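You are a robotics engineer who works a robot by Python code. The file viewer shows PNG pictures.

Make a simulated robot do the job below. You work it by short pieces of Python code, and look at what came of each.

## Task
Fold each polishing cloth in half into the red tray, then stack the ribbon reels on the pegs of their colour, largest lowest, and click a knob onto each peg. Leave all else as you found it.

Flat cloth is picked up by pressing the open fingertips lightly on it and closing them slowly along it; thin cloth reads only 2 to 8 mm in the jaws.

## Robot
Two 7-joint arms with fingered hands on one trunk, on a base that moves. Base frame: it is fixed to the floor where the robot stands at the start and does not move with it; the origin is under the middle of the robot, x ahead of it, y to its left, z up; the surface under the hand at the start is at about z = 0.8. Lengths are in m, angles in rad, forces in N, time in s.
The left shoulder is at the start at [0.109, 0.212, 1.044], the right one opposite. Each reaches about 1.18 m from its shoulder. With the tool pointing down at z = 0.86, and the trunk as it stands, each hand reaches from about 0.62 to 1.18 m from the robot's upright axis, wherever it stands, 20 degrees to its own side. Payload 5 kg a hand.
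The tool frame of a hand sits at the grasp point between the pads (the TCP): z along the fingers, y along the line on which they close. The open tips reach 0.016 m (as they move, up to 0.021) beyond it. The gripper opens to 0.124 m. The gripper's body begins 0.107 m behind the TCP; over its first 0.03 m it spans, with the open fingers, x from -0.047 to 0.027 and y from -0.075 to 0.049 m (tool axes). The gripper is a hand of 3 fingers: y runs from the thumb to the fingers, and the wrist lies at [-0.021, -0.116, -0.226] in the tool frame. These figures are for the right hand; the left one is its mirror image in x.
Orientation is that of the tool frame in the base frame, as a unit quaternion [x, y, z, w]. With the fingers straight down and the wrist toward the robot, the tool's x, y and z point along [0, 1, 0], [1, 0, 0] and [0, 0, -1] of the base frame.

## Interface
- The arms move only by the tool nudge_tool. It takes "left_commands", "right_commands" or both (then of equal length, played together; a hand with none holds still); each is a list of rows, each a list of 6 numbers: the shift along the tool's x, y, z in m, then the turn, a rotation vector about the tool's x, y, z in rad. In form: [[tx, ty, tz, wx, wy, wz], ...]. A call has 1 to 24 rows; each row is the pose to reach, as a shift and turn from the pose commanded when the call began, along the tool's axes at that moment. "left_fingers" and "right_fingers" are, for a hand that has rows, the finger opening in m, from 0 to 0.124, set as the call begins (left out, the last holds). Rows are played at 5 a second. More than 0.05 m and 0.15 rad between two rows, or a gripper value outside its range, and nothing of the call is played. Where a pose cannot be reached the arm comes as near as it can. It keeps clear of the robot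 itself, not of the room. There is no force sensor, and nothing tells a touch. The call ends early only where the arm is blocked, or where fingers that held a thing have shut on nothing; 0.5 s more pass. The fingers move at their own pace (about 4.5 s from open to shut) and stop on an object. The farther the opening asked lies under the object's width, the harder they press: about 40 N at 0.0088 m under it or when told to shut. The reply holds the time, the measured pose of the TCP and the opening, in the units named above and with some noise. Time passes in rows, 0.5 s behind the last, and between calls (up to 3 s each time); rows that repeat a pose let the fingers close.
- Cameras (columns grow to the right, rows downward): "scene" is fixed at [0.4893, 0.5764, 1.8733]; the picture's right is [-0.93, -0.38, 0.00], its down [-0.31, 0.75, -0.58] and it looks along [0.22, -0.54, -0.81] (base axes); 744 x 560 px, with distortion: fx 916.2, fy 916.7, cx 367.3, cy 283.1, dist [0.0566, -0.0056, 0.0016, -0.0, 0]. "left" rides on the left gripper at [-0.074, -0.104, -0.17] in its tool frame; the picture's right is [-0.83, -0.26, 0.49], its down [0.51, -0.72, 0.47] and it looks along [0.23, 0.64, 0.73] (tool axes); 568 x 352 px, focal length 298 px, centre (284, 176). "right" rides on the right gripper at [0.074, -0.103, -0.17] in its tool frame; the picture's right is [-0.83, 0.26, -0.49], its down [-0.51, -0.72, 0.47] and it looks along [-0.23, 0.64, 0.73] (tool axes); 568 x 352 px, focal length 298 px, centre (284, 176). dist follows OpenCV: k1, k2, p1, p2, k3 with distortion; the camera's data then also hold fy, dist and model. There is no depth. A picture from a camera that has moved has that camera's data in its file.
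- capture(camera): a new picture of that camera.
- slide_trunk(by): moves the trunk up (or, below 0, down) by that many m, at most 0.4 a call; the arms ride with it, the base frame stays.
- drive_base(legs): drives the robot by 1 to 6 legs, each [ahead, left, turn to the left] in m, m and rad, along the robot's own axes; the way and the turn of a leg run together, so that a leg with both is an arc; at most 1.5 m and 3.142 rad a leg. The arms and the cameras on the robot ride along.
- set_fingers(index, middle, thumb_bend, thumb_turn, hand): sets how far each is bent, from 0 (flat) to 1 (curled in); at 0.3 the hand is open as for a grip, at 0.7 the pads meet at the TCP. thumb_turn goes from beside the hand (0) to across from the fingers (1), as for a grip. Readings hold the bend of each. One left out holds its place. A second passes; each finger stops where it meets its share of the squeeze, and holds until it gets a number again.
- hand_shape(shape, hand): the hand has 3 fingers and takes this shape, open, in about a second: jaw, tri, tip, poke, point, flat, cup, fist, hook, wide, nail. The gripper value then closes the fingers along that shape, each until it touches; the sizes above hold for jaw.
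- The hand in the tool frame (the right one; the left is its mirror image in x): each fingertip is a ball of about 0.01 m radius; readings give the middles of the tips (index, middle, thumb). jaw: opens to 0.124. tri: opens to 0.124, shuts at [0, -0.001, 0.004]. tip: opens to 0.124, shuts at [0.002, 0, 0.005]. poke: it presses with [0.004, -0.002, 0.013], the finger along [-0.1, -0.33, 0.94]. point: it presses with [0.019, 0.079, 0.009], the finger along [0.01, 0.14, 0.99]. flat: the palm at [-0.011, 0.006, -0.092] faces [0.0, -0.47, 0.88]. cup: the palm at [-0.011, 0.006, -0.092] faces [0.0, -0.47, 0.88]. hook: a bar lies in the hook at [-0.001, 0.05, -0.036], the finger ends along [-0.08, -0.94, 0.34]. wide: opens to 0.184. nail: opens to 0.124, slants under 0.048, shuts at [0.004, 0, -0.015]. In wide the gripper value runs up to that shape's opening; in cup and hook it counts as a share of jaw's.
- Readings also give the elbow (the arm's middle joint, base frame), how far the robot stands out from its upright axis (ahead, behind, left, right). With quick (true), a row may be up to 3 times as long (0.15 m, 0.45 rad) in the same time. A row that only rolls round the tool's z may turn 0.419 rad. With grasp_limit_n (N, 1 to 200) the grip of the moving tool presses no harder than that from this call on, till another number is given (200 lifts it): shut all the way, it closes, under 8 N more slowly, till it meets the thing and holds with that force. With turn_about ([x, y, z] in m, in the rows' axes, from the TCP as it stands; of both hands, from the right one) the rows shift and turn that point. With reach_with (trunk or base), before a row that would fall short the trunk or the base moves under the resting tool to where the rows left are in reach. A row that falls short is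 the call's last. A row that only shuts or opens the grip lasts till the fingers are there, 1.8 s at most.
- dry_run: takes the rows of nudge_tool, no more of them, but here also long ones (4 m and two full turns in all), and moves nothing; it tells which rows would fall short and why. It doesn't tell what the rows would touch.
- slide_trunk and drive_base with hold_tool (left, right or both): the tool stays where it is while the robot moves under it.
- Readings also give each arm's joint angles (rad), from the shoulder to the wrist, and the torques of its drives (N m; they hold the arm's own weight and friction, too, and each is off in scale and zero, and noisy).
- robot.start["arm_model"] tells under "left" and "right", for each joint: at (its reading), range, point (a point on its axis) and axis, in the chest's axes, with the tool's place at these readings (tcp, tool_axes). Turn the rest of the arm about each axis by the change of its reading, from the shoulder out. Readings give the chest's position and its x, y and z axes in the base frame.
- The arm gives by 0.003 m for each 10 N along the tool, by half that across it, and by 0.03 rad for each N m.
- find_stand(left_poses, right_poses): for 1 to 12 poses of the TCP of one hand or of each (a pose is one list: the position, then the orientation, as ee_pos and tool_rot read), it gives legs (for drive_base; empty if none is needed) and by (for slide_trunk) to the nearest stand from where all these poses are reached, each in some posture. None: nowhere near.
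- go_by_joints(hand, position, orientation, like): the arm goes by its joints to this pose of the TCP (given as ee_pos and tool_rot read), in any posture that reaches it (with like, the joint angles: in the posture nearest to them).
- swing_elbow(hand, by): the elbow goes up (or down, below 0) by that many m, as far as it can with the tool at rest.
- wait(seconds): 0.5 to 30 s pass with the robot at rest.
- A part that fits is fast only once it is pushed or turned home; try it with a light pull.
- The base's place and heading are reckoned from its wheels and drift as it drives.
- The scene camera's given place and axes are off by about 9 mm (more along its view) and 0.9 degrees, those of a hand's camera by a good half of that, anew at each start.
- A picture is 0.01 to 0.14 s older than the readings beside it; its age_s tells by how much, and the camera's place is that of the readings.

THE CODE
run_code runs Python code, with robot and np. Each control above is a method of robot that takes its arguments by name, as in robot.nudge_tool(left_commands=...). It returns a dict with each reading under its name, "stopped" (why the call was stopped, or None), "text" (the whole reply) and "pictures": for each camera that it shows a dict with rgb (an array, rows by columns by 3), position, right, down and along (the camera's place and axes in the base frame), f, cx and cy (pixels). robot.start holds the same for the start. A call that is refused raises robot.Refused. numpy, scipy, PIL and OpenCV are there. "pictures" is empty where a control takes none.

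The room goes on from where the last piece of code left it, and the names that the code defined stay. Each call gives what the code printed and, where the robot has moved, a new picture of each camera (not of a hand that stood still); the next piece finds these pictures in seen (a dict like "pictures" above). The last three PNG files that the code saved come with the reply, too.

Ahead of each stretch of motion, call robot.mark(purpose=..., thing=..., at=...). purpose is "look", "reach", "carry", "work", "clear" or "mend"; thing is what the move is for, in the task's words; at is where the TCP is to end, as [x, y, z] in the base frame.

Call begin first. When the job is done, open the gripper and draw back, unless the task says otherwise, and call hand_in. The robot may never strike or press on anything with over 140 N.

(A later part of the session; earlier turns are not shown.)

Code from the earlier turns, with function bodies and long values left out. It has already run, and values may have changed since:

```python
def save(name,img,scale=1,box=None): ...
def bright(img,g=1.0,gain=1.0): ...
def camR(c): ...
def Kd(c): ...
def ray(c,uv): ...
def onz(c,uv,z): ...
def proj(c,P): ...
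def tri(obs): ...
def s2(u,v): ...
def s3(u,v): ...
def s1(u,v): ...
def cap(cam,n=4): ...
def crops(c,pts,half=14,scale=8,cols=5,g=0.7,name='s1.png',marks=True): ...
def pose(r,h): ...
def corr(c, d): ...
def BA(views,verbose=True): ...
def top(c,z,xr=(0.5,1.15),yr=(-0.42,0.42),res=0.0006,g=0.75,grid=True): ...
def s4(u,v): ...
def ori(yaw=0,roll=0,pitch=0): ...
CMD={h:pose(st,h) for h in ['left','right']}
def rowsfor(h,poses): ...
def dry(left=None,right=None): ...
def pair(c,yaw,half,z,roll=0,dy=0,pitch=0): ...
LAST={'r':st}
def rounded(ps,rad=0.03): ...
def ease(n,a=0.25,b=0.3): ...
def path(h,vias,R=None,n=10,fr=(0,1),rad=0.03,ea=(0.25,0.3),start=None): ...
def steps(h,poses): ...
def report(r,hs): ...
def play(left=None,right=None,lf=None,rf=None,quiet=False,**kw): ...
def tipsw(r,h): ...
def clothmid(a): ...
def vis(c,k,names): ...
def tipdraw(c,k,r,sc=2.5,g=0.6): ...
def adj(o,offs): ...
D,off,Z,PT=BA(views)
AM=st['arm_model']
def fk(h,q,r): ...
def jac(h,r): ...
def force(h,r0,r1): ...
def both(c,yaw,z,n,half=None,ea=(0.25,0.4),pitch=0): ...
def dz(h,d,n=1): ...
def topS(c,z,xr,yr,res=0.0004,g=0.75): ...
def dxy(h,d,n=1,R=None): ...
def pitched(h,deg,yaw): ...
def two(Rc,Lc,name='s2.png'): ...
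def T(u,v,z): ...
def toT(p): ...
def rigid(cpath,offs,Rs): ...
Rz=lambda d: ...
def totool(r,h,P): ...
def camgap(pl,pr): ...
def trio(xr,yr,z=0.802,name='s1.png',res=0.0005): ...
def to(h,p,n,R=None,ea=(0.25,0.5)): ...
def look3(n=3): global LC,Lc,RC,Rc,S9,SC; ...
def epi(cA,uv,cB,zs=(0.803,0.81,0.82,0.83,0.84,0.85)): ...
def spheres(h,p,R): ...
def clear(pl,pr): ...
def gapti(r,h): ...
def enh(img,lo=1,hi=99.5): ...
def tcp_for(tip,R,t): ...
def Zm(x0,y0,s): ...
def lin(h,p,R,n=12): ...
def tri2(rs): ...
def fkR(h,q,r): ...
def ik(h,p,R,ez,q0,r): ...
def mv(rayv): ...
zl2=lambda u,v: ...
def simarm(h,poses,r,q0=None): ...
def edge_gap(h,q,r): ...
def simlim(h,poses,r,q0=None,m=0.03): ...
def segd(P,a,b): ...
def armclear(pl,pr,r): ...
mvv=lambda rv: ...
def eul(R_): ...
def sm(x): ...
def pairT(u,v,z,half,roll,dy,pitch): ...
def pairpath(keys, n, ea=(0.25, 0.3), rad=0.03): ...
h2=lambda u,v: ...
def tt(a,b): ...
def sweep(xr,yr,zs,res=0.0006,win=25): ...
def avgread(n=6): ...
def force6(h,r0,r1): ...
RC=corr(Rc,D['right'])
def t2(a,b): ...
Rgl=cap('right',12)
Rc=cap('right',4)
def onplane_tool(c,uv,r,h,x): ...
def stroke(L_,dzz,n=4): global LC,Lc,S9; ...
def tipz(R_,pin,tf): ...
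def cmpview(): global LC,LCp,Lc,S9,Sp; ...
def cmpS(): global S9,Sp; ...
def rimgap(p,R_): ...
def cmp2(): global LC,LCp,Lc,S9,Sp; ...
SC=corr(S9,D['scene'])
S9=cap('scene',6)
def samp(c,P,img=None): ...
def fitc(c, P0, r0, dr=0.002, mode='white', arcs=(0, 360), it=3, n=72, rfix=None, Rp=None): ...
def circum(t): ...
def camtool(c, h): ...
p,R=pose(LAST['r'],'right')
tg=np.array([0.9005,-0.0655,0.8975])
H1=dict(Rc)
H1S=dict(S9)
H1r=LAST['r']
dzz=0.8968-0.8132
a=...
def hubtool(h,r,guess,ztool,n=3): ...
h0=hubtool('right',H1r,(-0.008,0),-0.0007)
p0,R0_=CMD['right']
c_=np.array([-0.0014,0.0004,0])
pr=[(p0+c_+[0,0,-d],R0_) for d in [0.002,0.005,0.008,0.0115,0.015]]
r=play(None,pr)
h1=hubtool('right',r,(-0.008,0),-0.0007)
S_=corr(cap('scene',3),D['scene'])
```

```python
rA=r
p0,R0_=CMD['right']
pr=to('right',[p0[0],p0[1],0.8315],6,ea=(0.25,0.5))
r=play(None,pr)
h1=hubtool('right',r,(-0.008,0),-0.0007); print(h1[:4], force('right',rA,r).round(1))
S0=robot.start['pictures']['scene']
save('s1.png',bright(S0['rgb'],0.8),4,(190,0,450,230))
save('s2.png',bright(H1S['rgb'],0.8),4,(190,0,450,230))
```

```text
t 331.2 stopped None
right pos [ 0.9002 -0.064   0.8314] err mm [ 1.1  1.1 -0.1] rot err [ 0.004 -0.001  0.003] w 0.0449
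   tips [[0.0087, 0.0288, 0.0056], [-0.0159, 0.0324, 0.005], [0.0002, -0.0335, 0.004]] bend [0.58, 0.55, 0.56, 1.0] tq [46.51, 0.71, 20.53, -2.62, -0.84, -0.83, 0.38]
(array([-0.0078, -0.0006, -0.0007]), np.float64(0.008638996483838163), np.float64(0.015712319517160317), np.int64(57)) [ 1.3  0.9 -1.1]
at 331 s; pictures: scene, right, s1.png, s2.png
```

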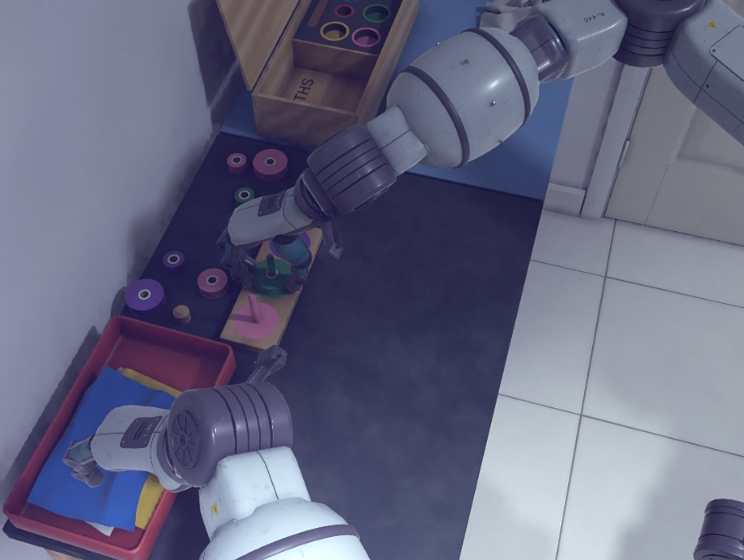

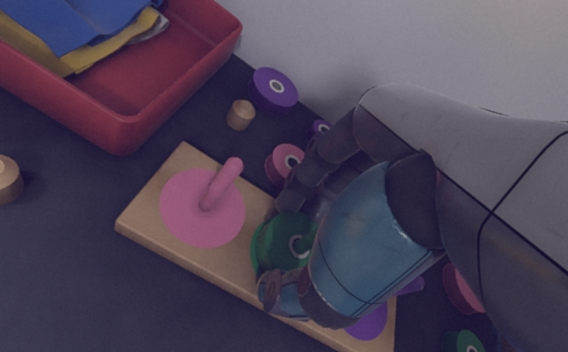

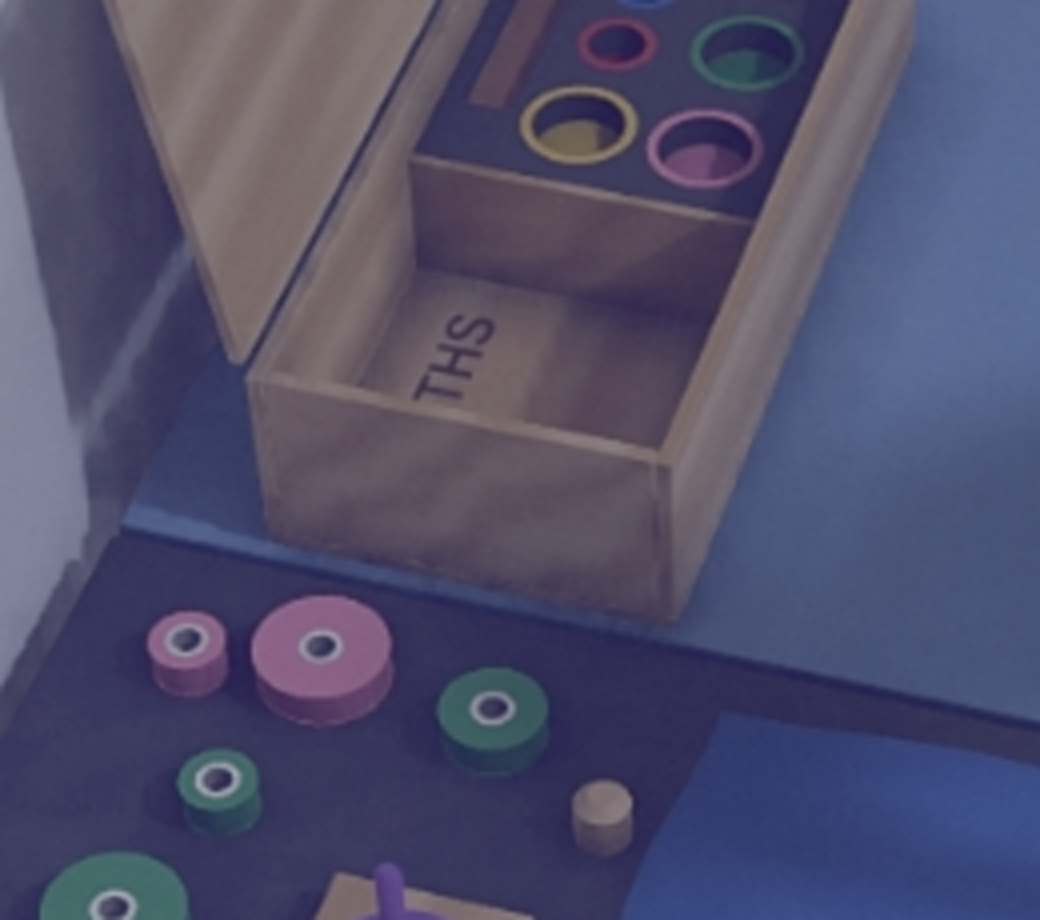

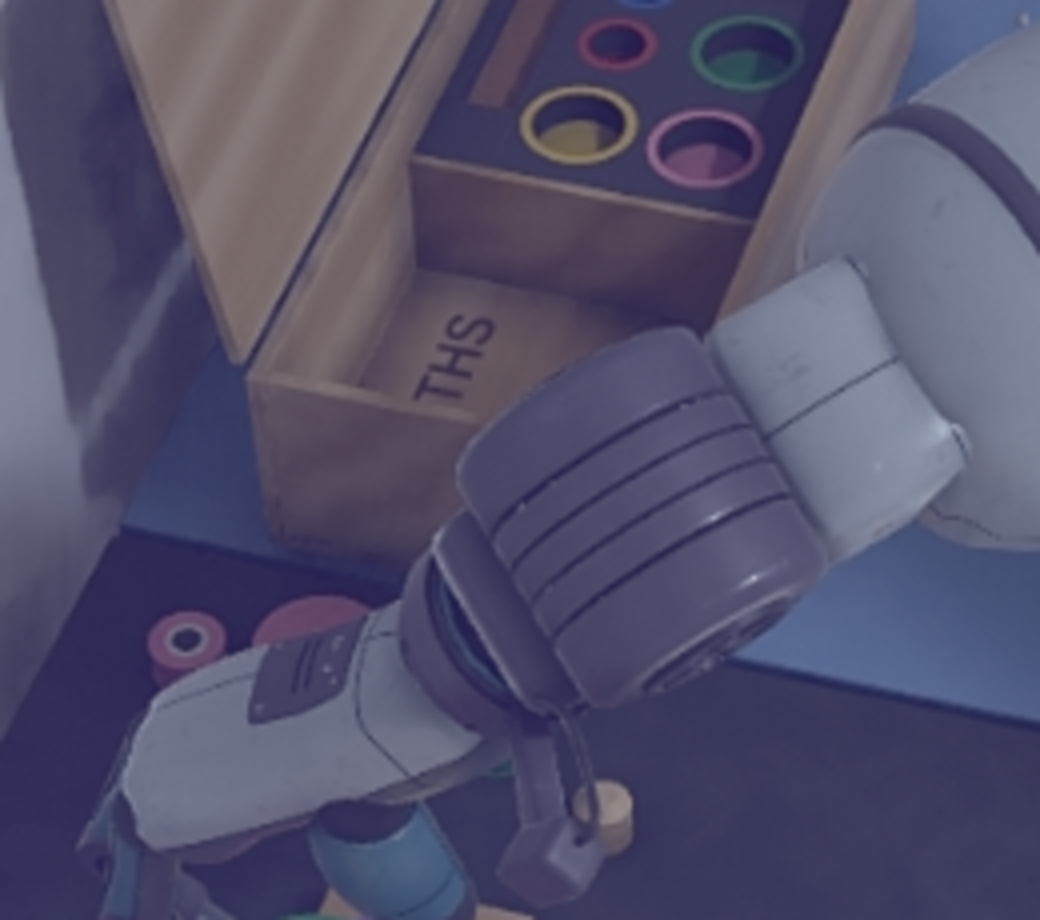

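```python
S0c=corr(S0,D['scene']); Z=Zm(190,0,4)
for zb in [0.80,0.78,0.76]:
    for b,t in [((675,622),(668,460)),((272,538),(250,375))]:
        B=onz(S0c,Z(*b),zb); o,v=ray(S0c,Z(*t)); s=np.dot(B[:2]-o[:2],v[:2])/np.dot(v[:2],v[:2]); print(zb,B.round(3),(o+s*v).round(3))
save('s1.png',bright(H1['rgb'],0.55),6,(400,230,568,352))
save('s2.png',bright(Rgl['rgb'],0.55),6,(370,230,568,352))
save('s3.png',bright(h1[4]['rgb'],0.55),6,(400,230,568,352))
for z in [0.80,0.78,0.76]:
    print(z,proj(corr(H1,D['right']),onz(S0c,Z(272,538),z)),proj(corr(Rgl,D['right']),onz(S0c,Z(272,538),z)),proj(corr(h1[4],D['right']),onz(S0c,Z(272,538),z)))
```

```text
0.8 [ 0.886 -0.354  0.8  ] [ 0.887 -0.353  0.888]
0.8 [ 1.054 -0.335  0.8  ] [ 1.054 -0.335  0.888]
0.78 [ 0.893 -0.371  0.78 ] [ 0.895 -0.37   0.87 ]
0.78 [ 1.065 -0.352  0.78 ] [ 1.064 -0.352  0.869]
0.76 [ 0.9   -0.388  0.76 ] [ 0.902 -0.388  0.851]
0.76 [ 1.075 -0.369  0.76 ] [ 1.075 -0.369  0.851]
0.8 [446.042  288.2456] [405.8573 351.9516] [493.5306 277.2759]
0.78 [442.4133 291.0118] [404.0541 351.0917] [486.6085 281.0524]
0.76 [439.1572 293.494 ] [402.4777 350.3401] [480.4769 284.3976]
at 331 s; pictures: s1.png, s2.png, s3.png
```

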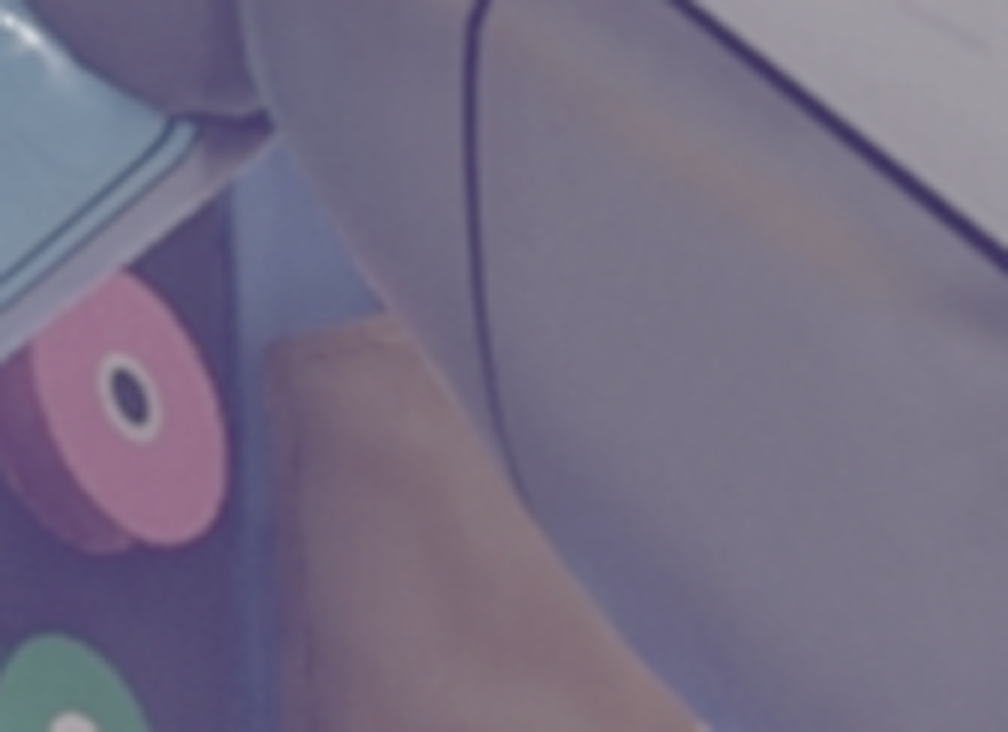

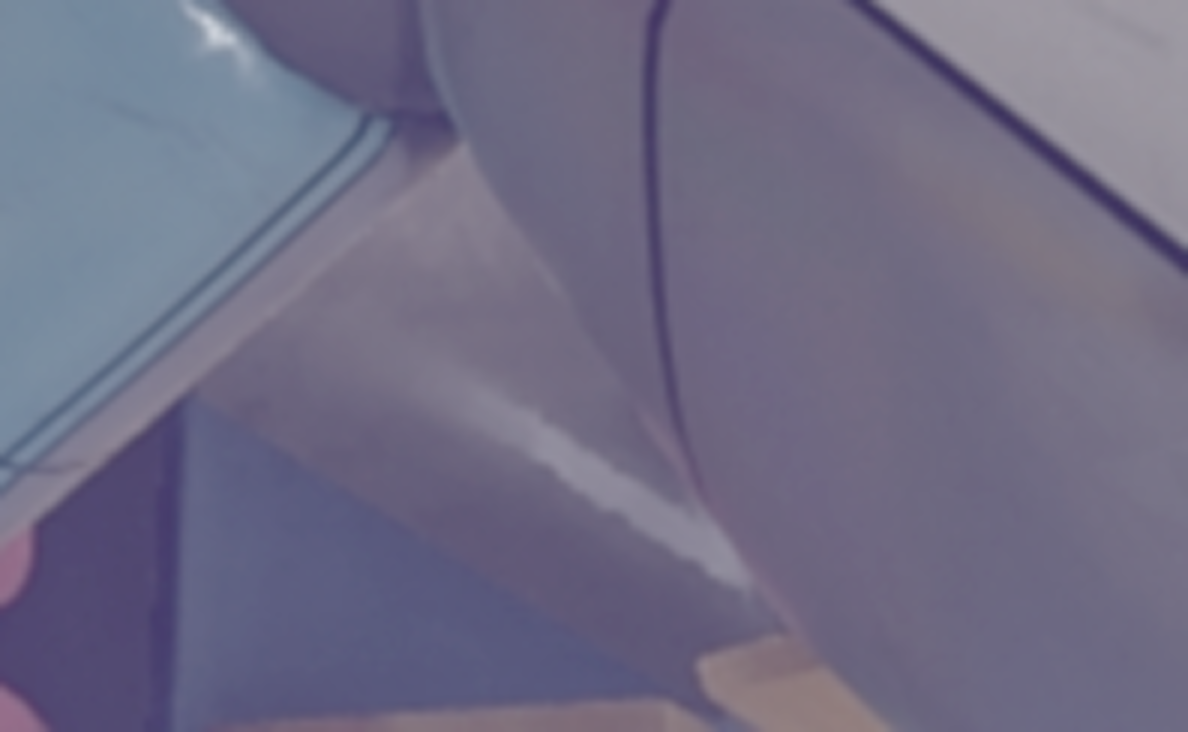

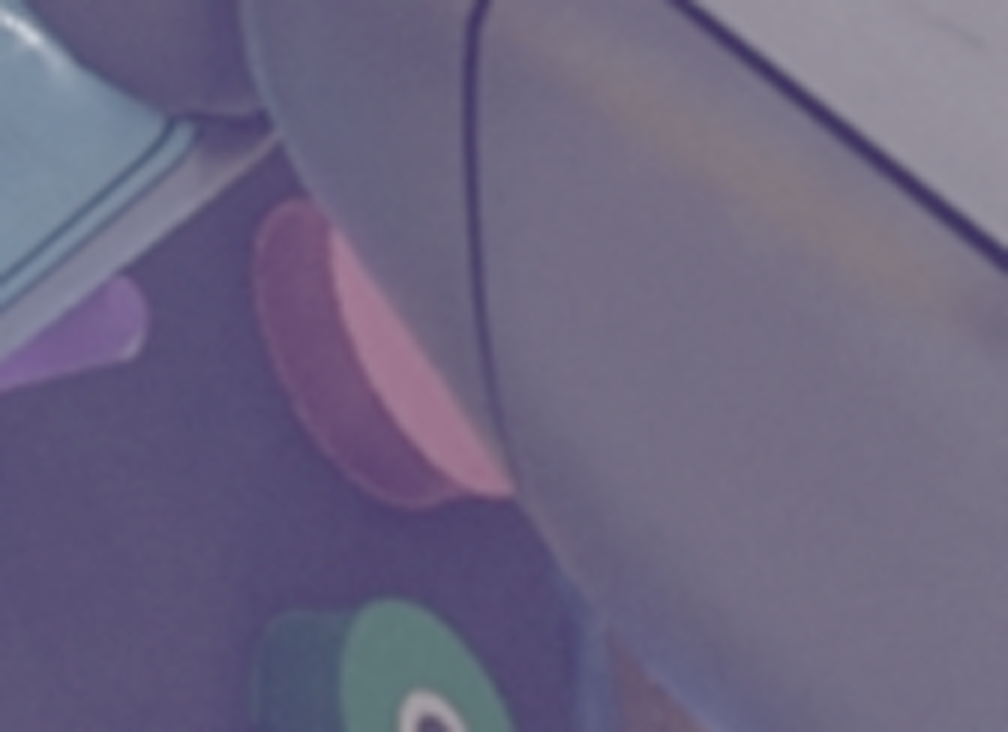

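```python
S_=corr(cap('scene',6),D['scene']); SP={}
for nm in ['gM','gS','pL','pS','pM','vL','vS','vM']:
    a=fitc(S0c,PT[nm],0.0085,0.003); b=fitc(S_,PT[nm],0.0085,0.003); SP[nm]=a[0]; print(nm,a[0].round(4),round(a[1],4),b[0].round(4),round(b[1],4))
OFFR=np.array([0.0,-0.003,0])
def grasp_at(h,P,R,z,ct=(-0.003,0.001),off=None):
    s=1 if h=='right' else -1
    o=(OFFR if h=='right' else OFFL) if off is None else off
    t=np.array([P[0],P[1],z])+o; d=R@np.array([s*ct[0],ct[1],0]); return t-d
Rm=ori(27,0,0); tg=grasp_at('right',SP['gM'],Rm,0.842); print(tg)
p0,R0_=CMD['right']; PEGR={'g':(p0.copy(),R0_,np.array([-0.0078,-0.0007]))}
pr=[CMD['right']]*1+path('right',[[p0[0],p0[1],0.908],[tg[0]-0.004,tg[1]+0.03,0.905],tg+[0,0,0.025],tg],Rm,n=15,fr=(0.25,0.8),rad=0.03,ea=(0.25,0.3))
print(steps('right',pr),dry(None,pr)); print(np.array([q[0] for q in pr]).round(3))
q=simlim('right',pr,LAST['r'])[-1]; print(q.round(2),np.array(AM['right']['range']).round(2).tolist(),fk('right',q,LAST['r'])[1][3],edge_gap('right',q,LAST['r']))
```

```text
gM [ 0.9274 -0.2713  0.817 ] 0.0086 [ 0.9281 -0.2691  0.817 ] 0.0093
gS [ 1.009  -0.1992  0.817 ] 0.0086 [ 1.009  -0.1992  0.817 ] 0.0086
pL [ 1.0023 -0.2754  0.817 ] 0.0086 [ 1.0023 -0.2753  0.817 ] 0.0087
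pS [ 1.0522 -0.2589  0.817 ] 0.0086 [ 1.0522 -0.2589  0.817 ] 0.0087
pM [ 0.9798 -0.0401  0.817 ] 0.0085 [ 0.9798 -0.0401  0.817 ] 0.0085
vL [1.056  0.0172 0.817 ] 0.0085 [1.0561 0.0172 0.817 ] 0.0085
vS [ 1.0487 -0.0521  0.817 ] 0.0086 [ 1.0487 -0.0521  0.817 ] 0.0085
vM [0.833  0.1784 0.817 ] 0.0085 [0.8372 0.1783 0.817 ] 0.0083
[ 0.9251 -0.2721  0.842 ]
(np.float64(0.027966665753820282), 0.054052729632333964) every row is in reach
right fingertips at the last pose, as now bent (base frame): [[0.949, -0.249, 0.837], [0.964, -0.27, 0.837], [0.897, -0.286, 0.838]]
[[ 0.899 -0.065  0.832]
 [ 0.899 -0.065  0.837]
 [ 0.899 -0.065  0.849]
 [ 0.899 -0.065  0.869]
 [ 0.9   -0.068  0.894]
 [ 0.902 -0.091  0.907]
 [ 0.906 -0.119  0.907]
 [ 0.909 -0.147  0.907]
 [ 0.913 -0.174  0.906]
 [ 0.916 -0.202  0.906]
 [ 0.92  -0.23   0.903]
 [ 0.923 -0.253  0.89 ]
 [ 0.924 -0.266  0.872]
 [ 0.925 -0.271  0.857]
 [ 0.925 -0.272  0.847]
 [ 0.925 -0.272  0.842]]
[ 2.4   0.87 -1.76  1.47 -1.57  0.87 -2.97] [[-1.15, 2.97], [-0.4, 2.57], [-2.57, 2.57], [0.03, 2.51], [-2.86, 2.86], [-2.01, 2.01], [-3.0, 3.0]] [ 0.4412 -0.5548  1.0889] 0.271
at 331 s; pictures: scene
```

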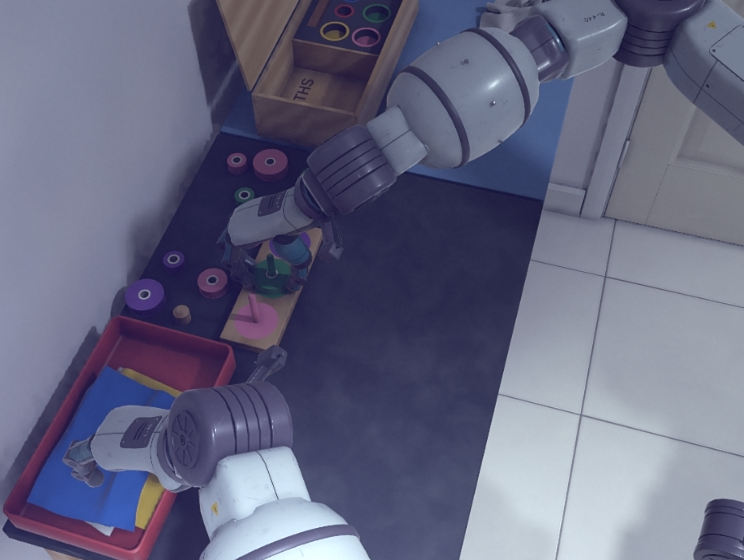

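```python
Rm=ori(22,0,0); tg=grasp_at('right',SP['gM'],Rm,0.84)
pr=[CMD['right']]*1+path('right',[[p0[0],p0[1],0.908],[tg[0]-0.004,tg[1]+0.03,0.905],tg+[0,0,0.025],tg],Rm,n=15,fr=(0.25,0.8),rad=0.03,ea=(0.3,0.3))
robot.mark(purpose='reach',thing='medium green ribbon reel',at=[float(tg[0]),float(tg[1]),0.813])
r=play(None,pr,rf=0.056)
look3(4); save('s2.png',bright(Rc['rgb'],0.7),2.5); save('s1.png',top(SC,0.817,(0.8,1.1),(-0.35,0.1),0.0004,0.8))
p,R=pose(r,'right')
for nm in ['gM','pL','gS']:
    a=fitc(RC,SP[nm]+[0.001,-0.002,-0.003],0.0085,0.003); print(nm,a,R.T@(a[0]-p))
```

```text
t 335.6 stopped None
right pos [ 0.9273 -0.271   0.84  ] err mm [2.  0.9 0. ] rot err [-0.003 -0.001 -0.001] w 0.0554
   tips [[0.0088, 0.0372, 0.0052], [-0.0162, 0.0373, 0.0054], [0.0, -0.0387, 0.0036]] bend [0.52, 0.52, 0.52, 1.0] tq [42.45, -1.47, 20.7, -1.54, 0.02, -1.49, 0.29]
gM (array([ 0.9266, -0.2734,  0.814 ]), np.float64(0.00864423317385225), np.float64(0.008157171438916838), np.int64(72)) [-0.0019 -0.0016  0.026 ]
pL (array([ 1.001, -0.279,  0.814]), np.float64(0.008263056365689057), np.float64(1.1187549694605838), np.int64(56)) [-0.0348  0.0654  0.0261]
gS (array([ 1.0082, -0.2012,  0.814 ]), np.float64(0.008737739377493269), np.float64(0.13392697360639638), np.int64(72)) [0.0346 0.1011 0.0259]
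at 336 s; pictures: scene, right, s2.png, s1.png
```

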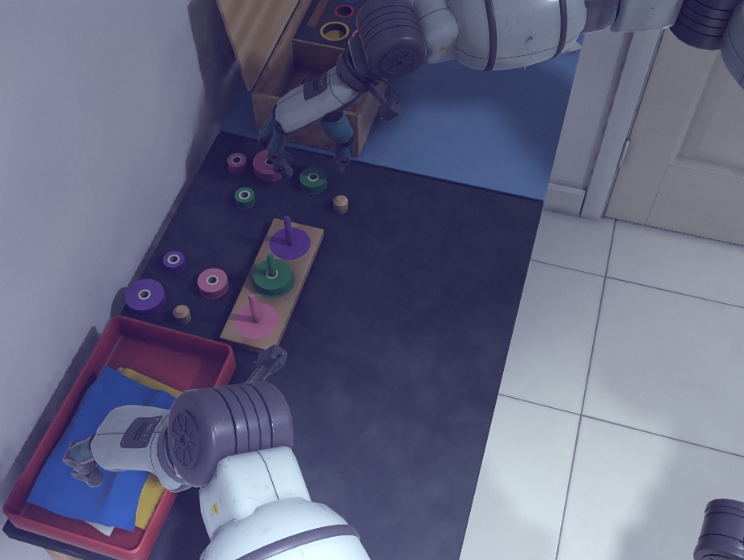

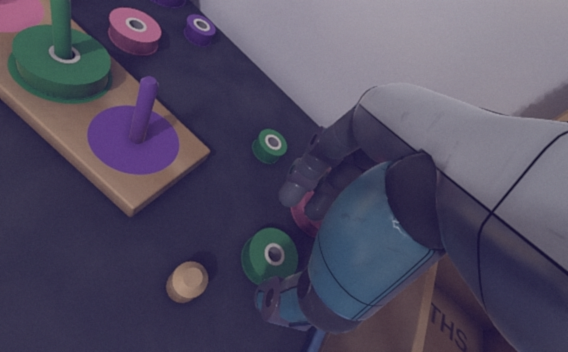

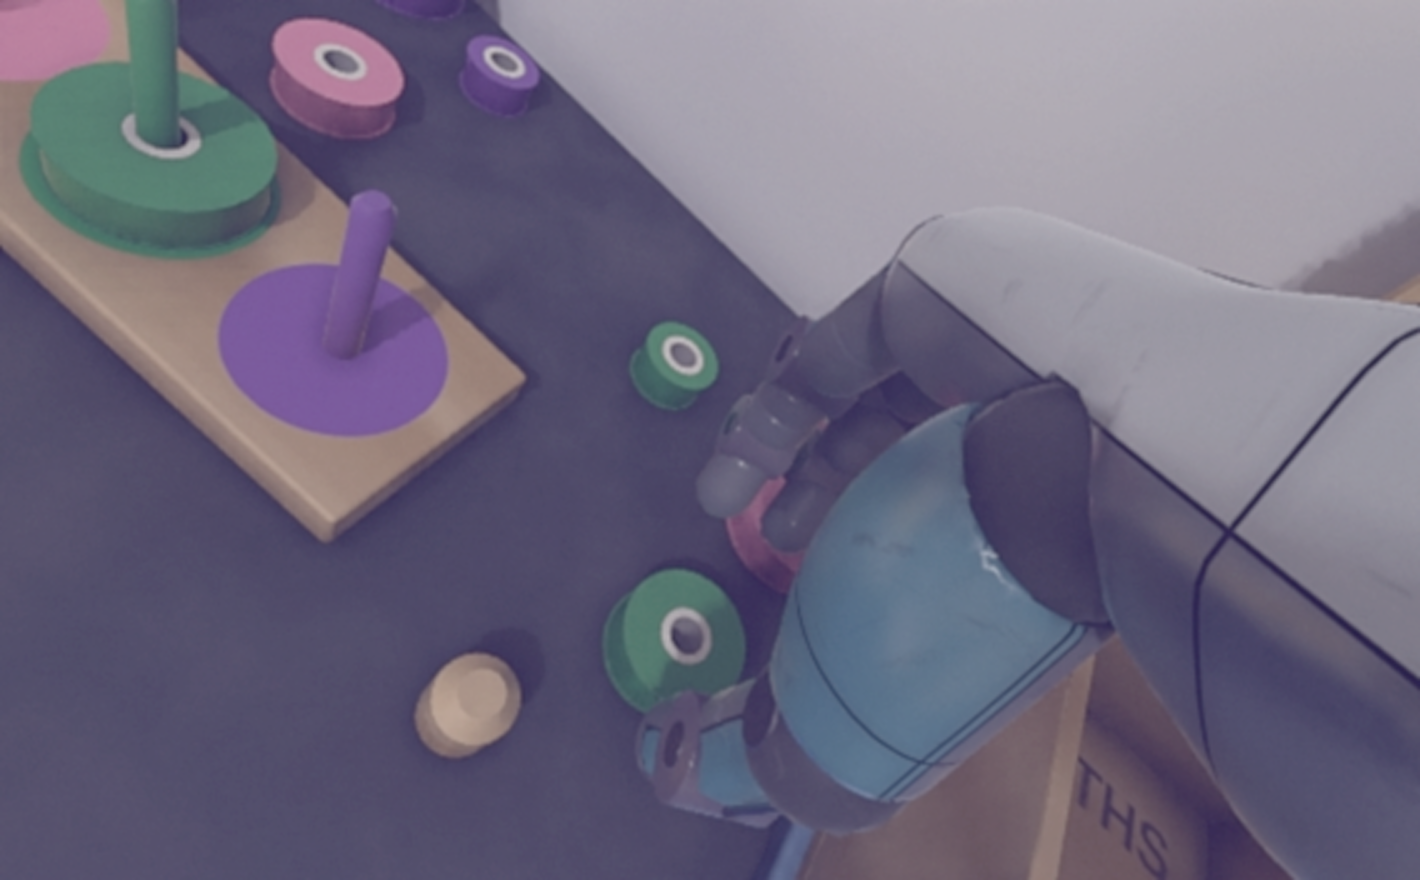

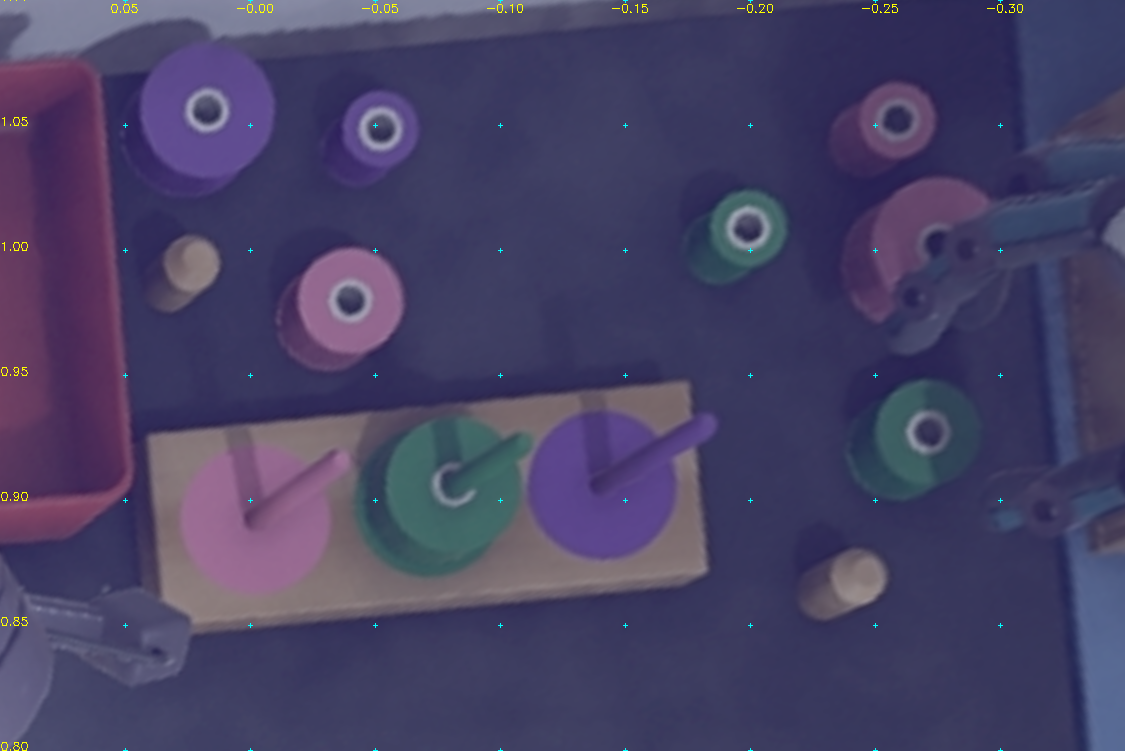

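```python
HM=dict(Rc); HMr=r
p0,R0_=CMD['right']; tg=p0+R0_@np.array([0.001,-0.0032,0]); tg[2]=0.813
pr=path('right',[[tg[0],tg[1],0.834],tg],n=5,rad=0.004,ea=(0.35,0.5))
r1=play(None,pr,rf=0.045)
r=play(None,[CMD['right']],rf=0.0,grasp_limit_n=8)
print(circum(r['right_fingertips'])); hb=hubtool('right',r,(-0.003,0),-0.0007,4); print(hb[:4])
S_=corr(cap('scene',4),D['scene']); print(fitc(S_,SP['gM'],0.0085,0.003))
save('s2.png',bright(hb[4]['rgb'],0.7),5,(200,150,400,350))
```

```text
t 337.2 stopped None
right pos [ 0.9238 -0.2711  0.8131] err mm [1.8 1.  0.1] rot err [-0.001 -0.004  0.005] w 0.0449
   tips [[0.0089, 0.032, 0.0047], [-0.0155, 0.0316, 0.0038], [0.0005, -0.0325, 0.003]] bend [0.56, 0.56, 0.56, 1.0] tq [41.07, -0.26, 19.83, -0.37, -0.07, -1.27, 0.35]
t 338.4 stopped None
right pos [ 0.9239 -0.271   0.8123] err mm [ 1.9  1.1 -0.7] rot err [-0.001 -0.002  0.005] w 0.034
   tips [[0.0079, 0.0264, 0.0047], [-0.0165, 0.0265, 0.0057], [0.0003, -0.0274, 0.0025]] bend [0.59, 0.59, 0.59, 1.0] tq [42.76, -0.67, 20.72, -0.94, -0.09, -1.54, 0.35]
(array([-0.0044,  0.0007]), np.float64(0.02849276473278043))
(array([-0.0041,  0.0014, -0.0007]), np.float64(0.008736740461673867), np.float64(0.006505159179837246), np.int64(72))
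(array([ 0.927 , -0.2717,  0.817 ]), np.float64(0.008551444534566095), np.float64(0.14365276813691713), np.int64(72))
at 338 s; pictures: scene, right, s2.png
```

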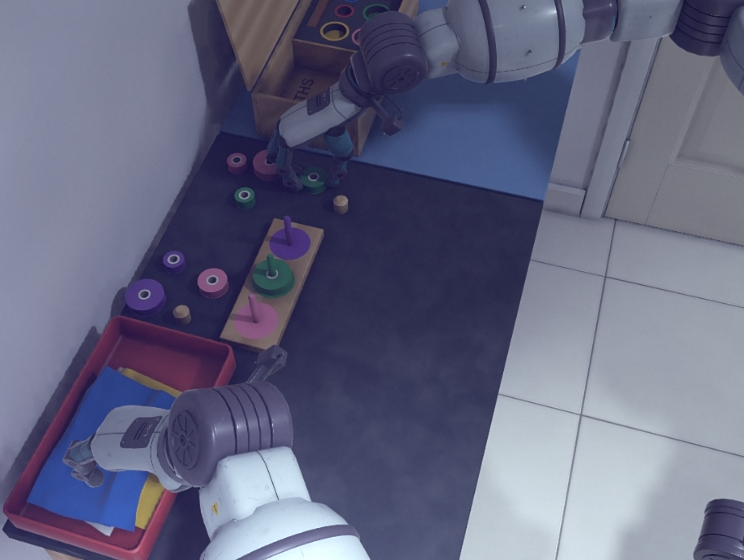

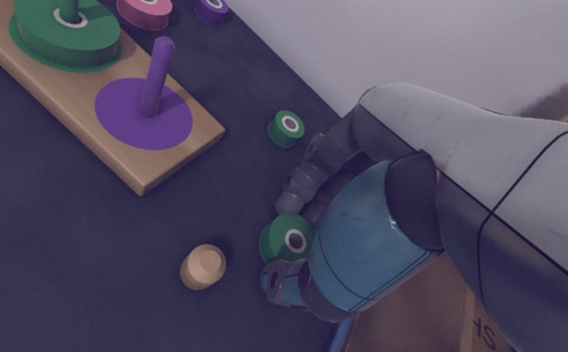

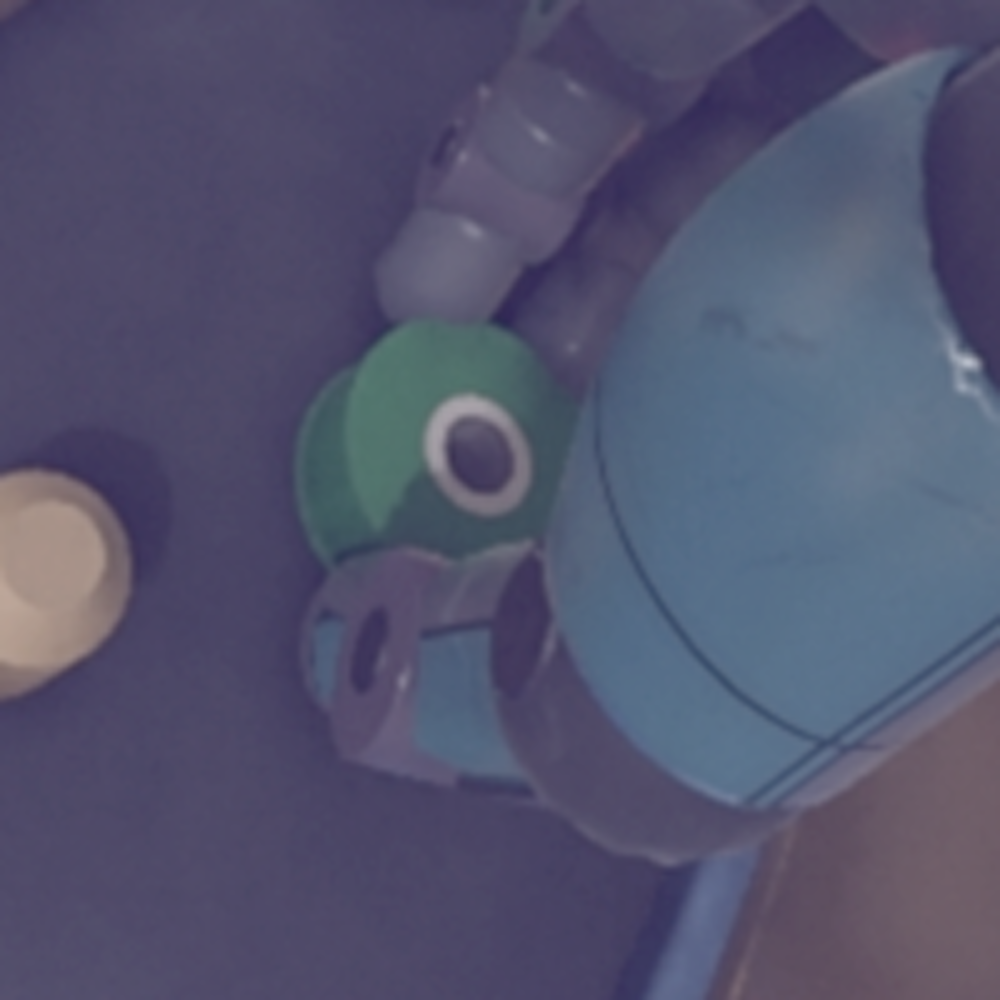

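```python
PEGS={'p':np.array([0.8922,-0.0017]),'g':np.array([0.8990,-0.0711]),'v':np.array([0.9057,-0.1403])}
PEGC={'right':{k:v+[0.0,-0.0018] for k,v in PEGS.items()}}
R8=ori(8,0,0)
def overpeg(h,k,hub,R,z): 
    return np.r_[PEGC[h][k],z]-R@np.array([hub[0],hub[1],0])
def align(h,k,r,zgrasp,hub,zt,ztop=0.817):
    p,R=pose(r,h); zs=ztop+p[2]-zgrasp
    S_=corr(cap('scene',4),D['scene']); a=fitc(S_,np.r_[PEGS[k],zs],0.0085,0.003)
    print('scene hub-peg mm',((a[0][:2]-PEGS[k])*1000).round(1),'r',round(a[1],4),'e',round(a[2],2),a[3])
    hb=hubtool(h,r,hub,zt,4); print('hub in tool',hb[0].round(4),round(hb[1],4),round(hb[2],2),hb[3])
    print('told hub - scene peg mm',(((p+R@hb[0])[:2]-PEGS[k])*1000).round(1))
    return S_,hb
hub=np.array([-0.0039,0.0009]); tg=overpeg('right','g',hub,R8,0.8955); p0=CMD['right'][0]
pr=path('right',[[p0[0],p0[1],0.909],[tg[0]+0.002,tg[1]-0.02,0.907],tg],R8,n=14,fr=(0.2,0.8),rad=0.035,ea=(0.3,0.4))
print(steps('right',pr)); print(np.array([q[0] for q in pr]).round(3))
robot.mark(purpose='carry',thing='medium green ribbon reel',at=[float(tg[0]),float(tg[1]),0.848])
r=play(None,pr); rH=r
S_,hb=align('right','g',r,0.8125,hub,-0.0015)
C=corr(hb[4],D['right'])
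a=fitc(C,[0.8936,-0.0019,0.8145],0.03,0.004,'any',arcs=(30,320)); print('pink disc',a)
save('s2.png',bright(hb[4]['rgb'],0.7),5,(150,150,400,350))
```

```text
(np.float64(0.030877165026757976), 0.04348762541120478)
[[ 0.922 -0.272  0.818]
 [ 0.922 -0.272  0.831]
 [ 0.922 -0.272  0.85 ]
 [ 0.922 -0.272  0.876]
 [ 0.921 -0.26   0.903]
 [ 0.917 -0.231  0.909]
 [ 0.913 -0.2    0.908]
 [ 0.909 -0.169  0.908]
 [ 0.906 -0.14   0.908]
 [ 0.903 -0.115  0.907]
 [ 0.9   -0.095  0.905]
 [ 0.899 -0.081  0.902]
 [ 0.898 -0.073  0.898]
 [ 0.898 -0.069  0.896]]
t 341.7 stopped None
right pos [ 0.8987 -0.0684  0.8957] err mm [1.1 0.8 0.2] rot err [ 0.002 -0.001  0.002] w 0.0337
   tips [[0.0089, 0.0262, 0.005], [-0.0165, 0.0265, 0.0057], [0.0, -0.0283, 0.0033]] bend [0.59, 0.59, 0.59, 1.0] tq [45.05, 0.04, 20.56, -3.84, -0.72, -1.06, 0.3]
scene hub-peg mm [-0.3  0.5] r 0.0085 e 0.14 72
hub in tool [-0.0033  0.0009 -0.0015] 0.0087 0.01 72
told hub - scene peg mm [ 1.  -0.5]
pink disc (array([ 0.8935, -0.002 ,  0.8145]), np.float64(0.03017912931563194), np.float64(0.011299405677425017), np.int64(72))
at 342 s; pictures: scene, right, s2.png
```

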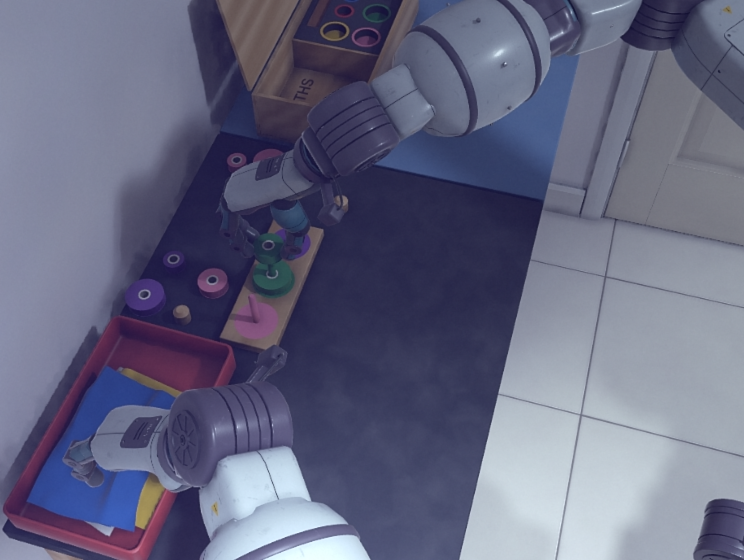

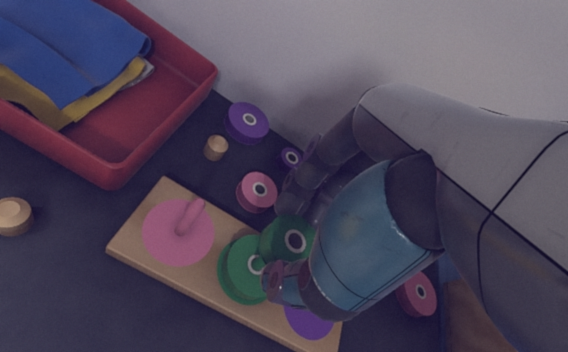

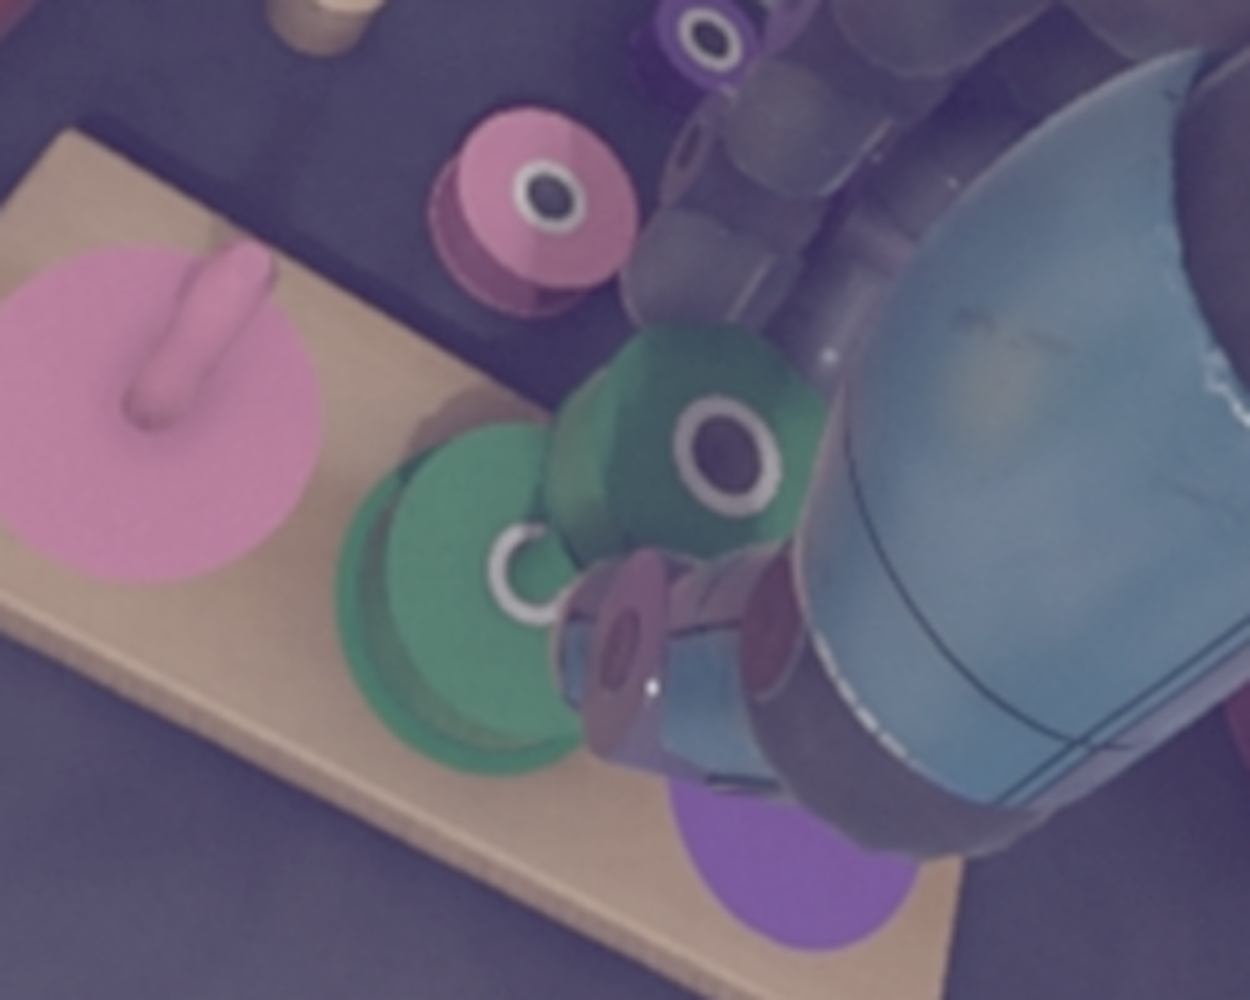

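```python
def lower(h,zend,c_=(0,0),n=7):
    p0,R0_=CMD[h]; p1=p0+np.r_[c_,0]; d=p0[2]-zend
    u=ease(n,0.6,0.3)
    return [(p1-[0,0,d*k],R0_) for k in u]
pr=lower('right',0.847,(0.0002,-0.0005),8); print([round(q[0][2],4) for q in pr])
r=play(None,pr)
h1=hubtool('right',r,hub,-0.0015); print(h1[:4], force('right',rH,r).round(1))
save('s2.png',bright(h1[4]['rgb'],0.7),5,(150,150,400,350))
```

```text
[np.float64(0.8941), np.float64(0.8905), np.float64(0.8848), np.float64(0.8769), np.float64(0.867), np.float64(0.8567), np.float64(0.8497), np.float64(0.847)]
t 343.9 stopped None
right pos [ 0.8992 -0.0682  0.8468] err mm [ 1.4  1.5 -0.2] rot err [0.003 0.    0.002] w 0.0337
   tips [[0.0089, 0.0262, 0.005], [-0.0165, 0.0265, 0.0057], [0.0, -0.0283, 0.0033]] bend [0.59, 0.59, 0.59, 1.0] tq [45.73, -0.51, 20.37, -2.79, -0.84, -0.9, 0.37]
(array([-0.0034,  0.0009, -0.0015]), np.float64(0.008666547533919978), np.float64(0.009342624199753374), np.int64(57)) [ 1.1  0.1 -0.7]
at 344 s; pictures: scene, right, s2.png
```

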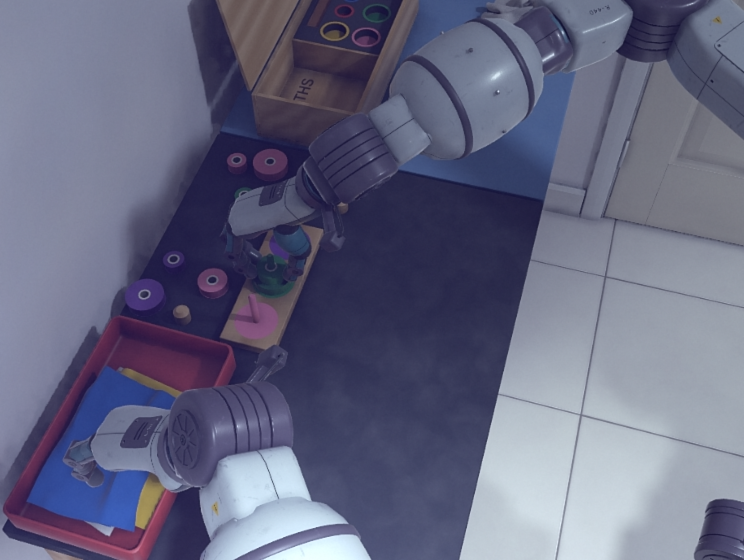

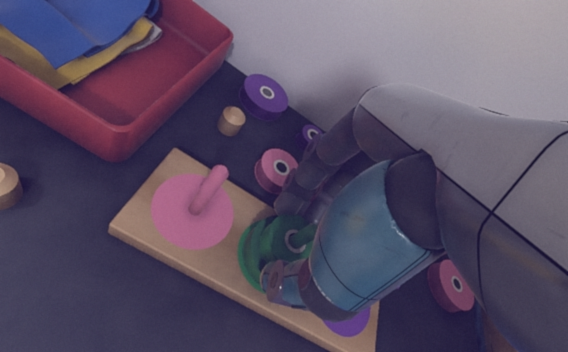

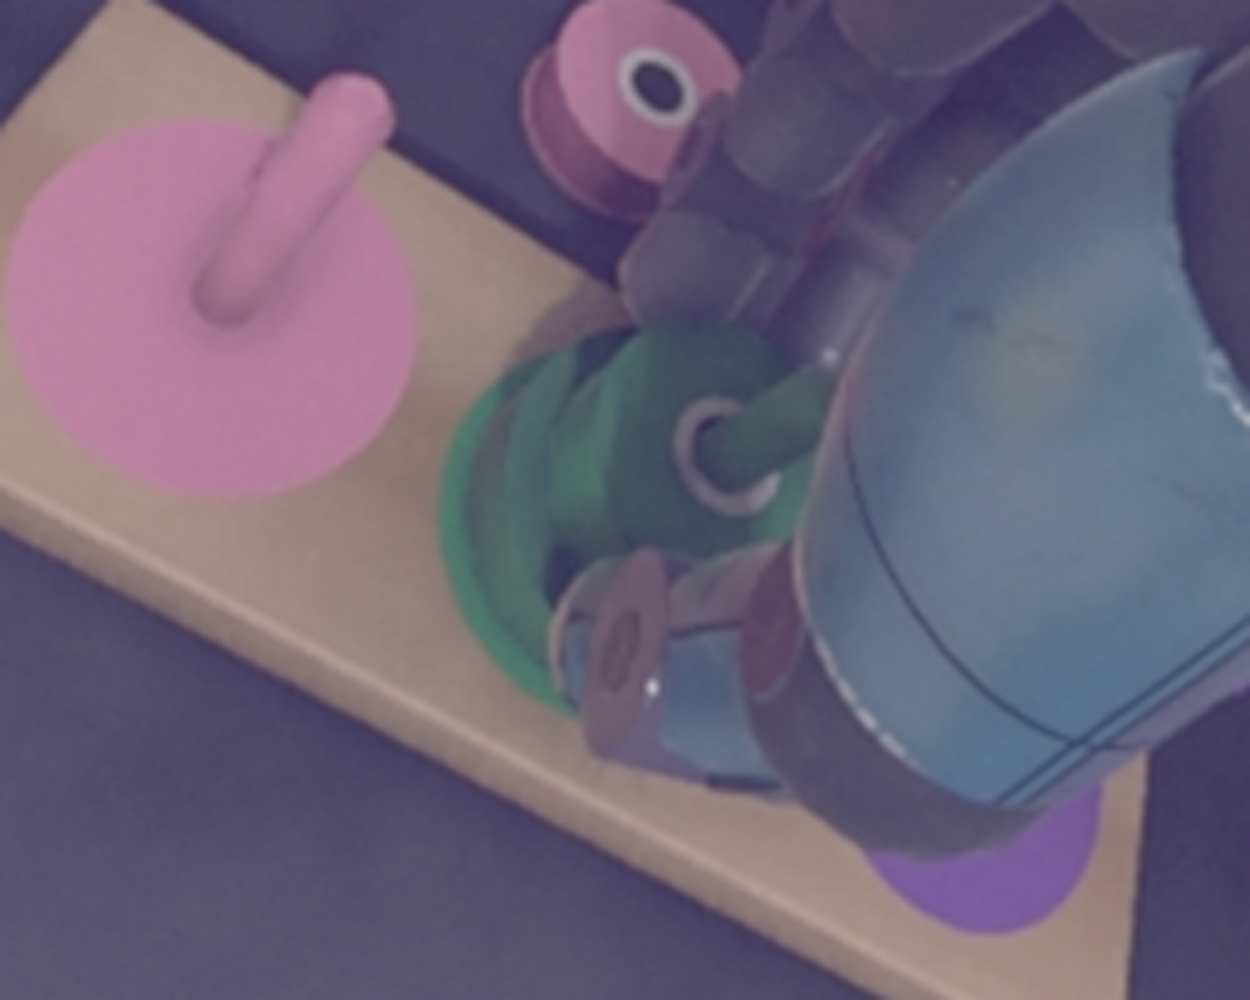

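```python
tg=grasp_at('right',SP['gS'],R8,0.813,ct=(-0.0035,0.001),off=np.array([-0.0012,-0.0036,0])); p0=CMD['right'][0]
pr=[CMD['right']]+path('right',[[p0[0],p0[1],0.906],[tg[0]-0.01,tg[1]+0.012,0.902],tg+[0,0,0.035],tg],R8,n=16,rad=0.028,ea=(0.3,0.4))
print(steps('right',pr),dry(None,pr)); print(np.array([q[0] for q in pr]).round(3))
robot.mark(purpose='reach',thing='small green ribbon reel',at=list(map(float,tg)))
r=play(None,pr,rf=0.045)
hb=hubtool('right',r,(-0.003,0),-0.001,3); print(hb[:4])
if np.linalg.norm(hb[0][:2]-[-0.0035,0.001])<0.003:
    r=play(None,[CMD['right']],rf=0.0,grasp_limit_n=8)
    print(circum(r['right_fingertips'])); hb=hubtool('right',r,(-0.003,0),-0.001,4); print(hb[:4])
    S_=corr(cap('scene',4),D['scene']); print(fitc(S_,SP['gS'],0.0085,0.003))
save('s2.png',bright(hb[4]['rgb'],0.7),5,(200,150,400,350))
```

```text
(np.float64(0.02668005766347061), 3.995768376378104e-51) every row is in reach
right fingertips at the last pose, as now bent (base frame): [[1.032, -0.185, 0.808], [1.037, -0.21, 0.808], [0.98, -0.202, 0.809]]
[[ 0.898 -0.07   0.847]
 [ 0.898 -0.07   0.851]
 [ 0.898 -0.07   0.861]
 [ 0.898 -0.07   0.875]
 [ 0.9   -0.073  0.895]
 [ 0.914 -0.089  0.905]
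 [ 0.931 -0.109  0.905]
 [ 0.948 -0.13   0.904]
 [ 0.965 -0.15   0.903]
 [ 0.982 -0.171  0.902]
 [ 0.997 -0.188  0.89 ]
 [ 1.002 -0.195  0.868]
 [ 1.005 -0.198  0.85 ]
 [ 1.006 -0.199  0.835]
 [ 1.006 -0.199  0.823]
 [ 1.006 -0.199  0.816]
 [ 1.006 -0.199  0.813]]
t 348.5 stopped None
right pos [ 1.0082 -0.1981  0.8132] err mm [1.9 1.3 0.2] rot err [0.001 0.002 0.002] w 0.0446
   tips [[0.0078, 0.0315, 0.005], [-0.0152, 0.0316, 0.0055], [0.0002, -0.033, 0.004]] bend [0.55, 0.55, 0.56, 1.0] tq [49.38, -0.75, 18.99, -2.24, -0.41, -1.36, 0.37]
(array([-0.0033, -0.    , -0.001 ]), np.float64(0.008587226575550106), np.float64(0.00537822526262572), np.int64(72))
t 350.2 stopped None
right pos [ 1.0081 -0.1979  0.8131] err mm [1.8 1.5 0.1] rot err [0.001 0.002 0.002] w 0.0211
   tips [[0.009, 0.0168, 0.0046], [-0.0152, 0.0198, 0.0053], [0.0003, -0.0232, 0.0032]] bend [0.65, 0.63, 0.62, 1.0] tq [50.06, -0.03, 18.93, -2.06, -0.38, -1.23, 0.35]
(array([-0.0055, -0.001 ]), np.float64(0.022948749998755045))
(array([-0.0045, -0.0007, -0.001 ]), np.float64(0.008471413949135993), np.float64(0.048661276399561415), np.int64(67))
(array([ 1.008 , -0.2005,  0.817 ]), np.float64(0.008437346193448209), np.float64(0.1355741999960816), np.int64(72))
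at 350 s; pictures: scene, right, s2.png
```

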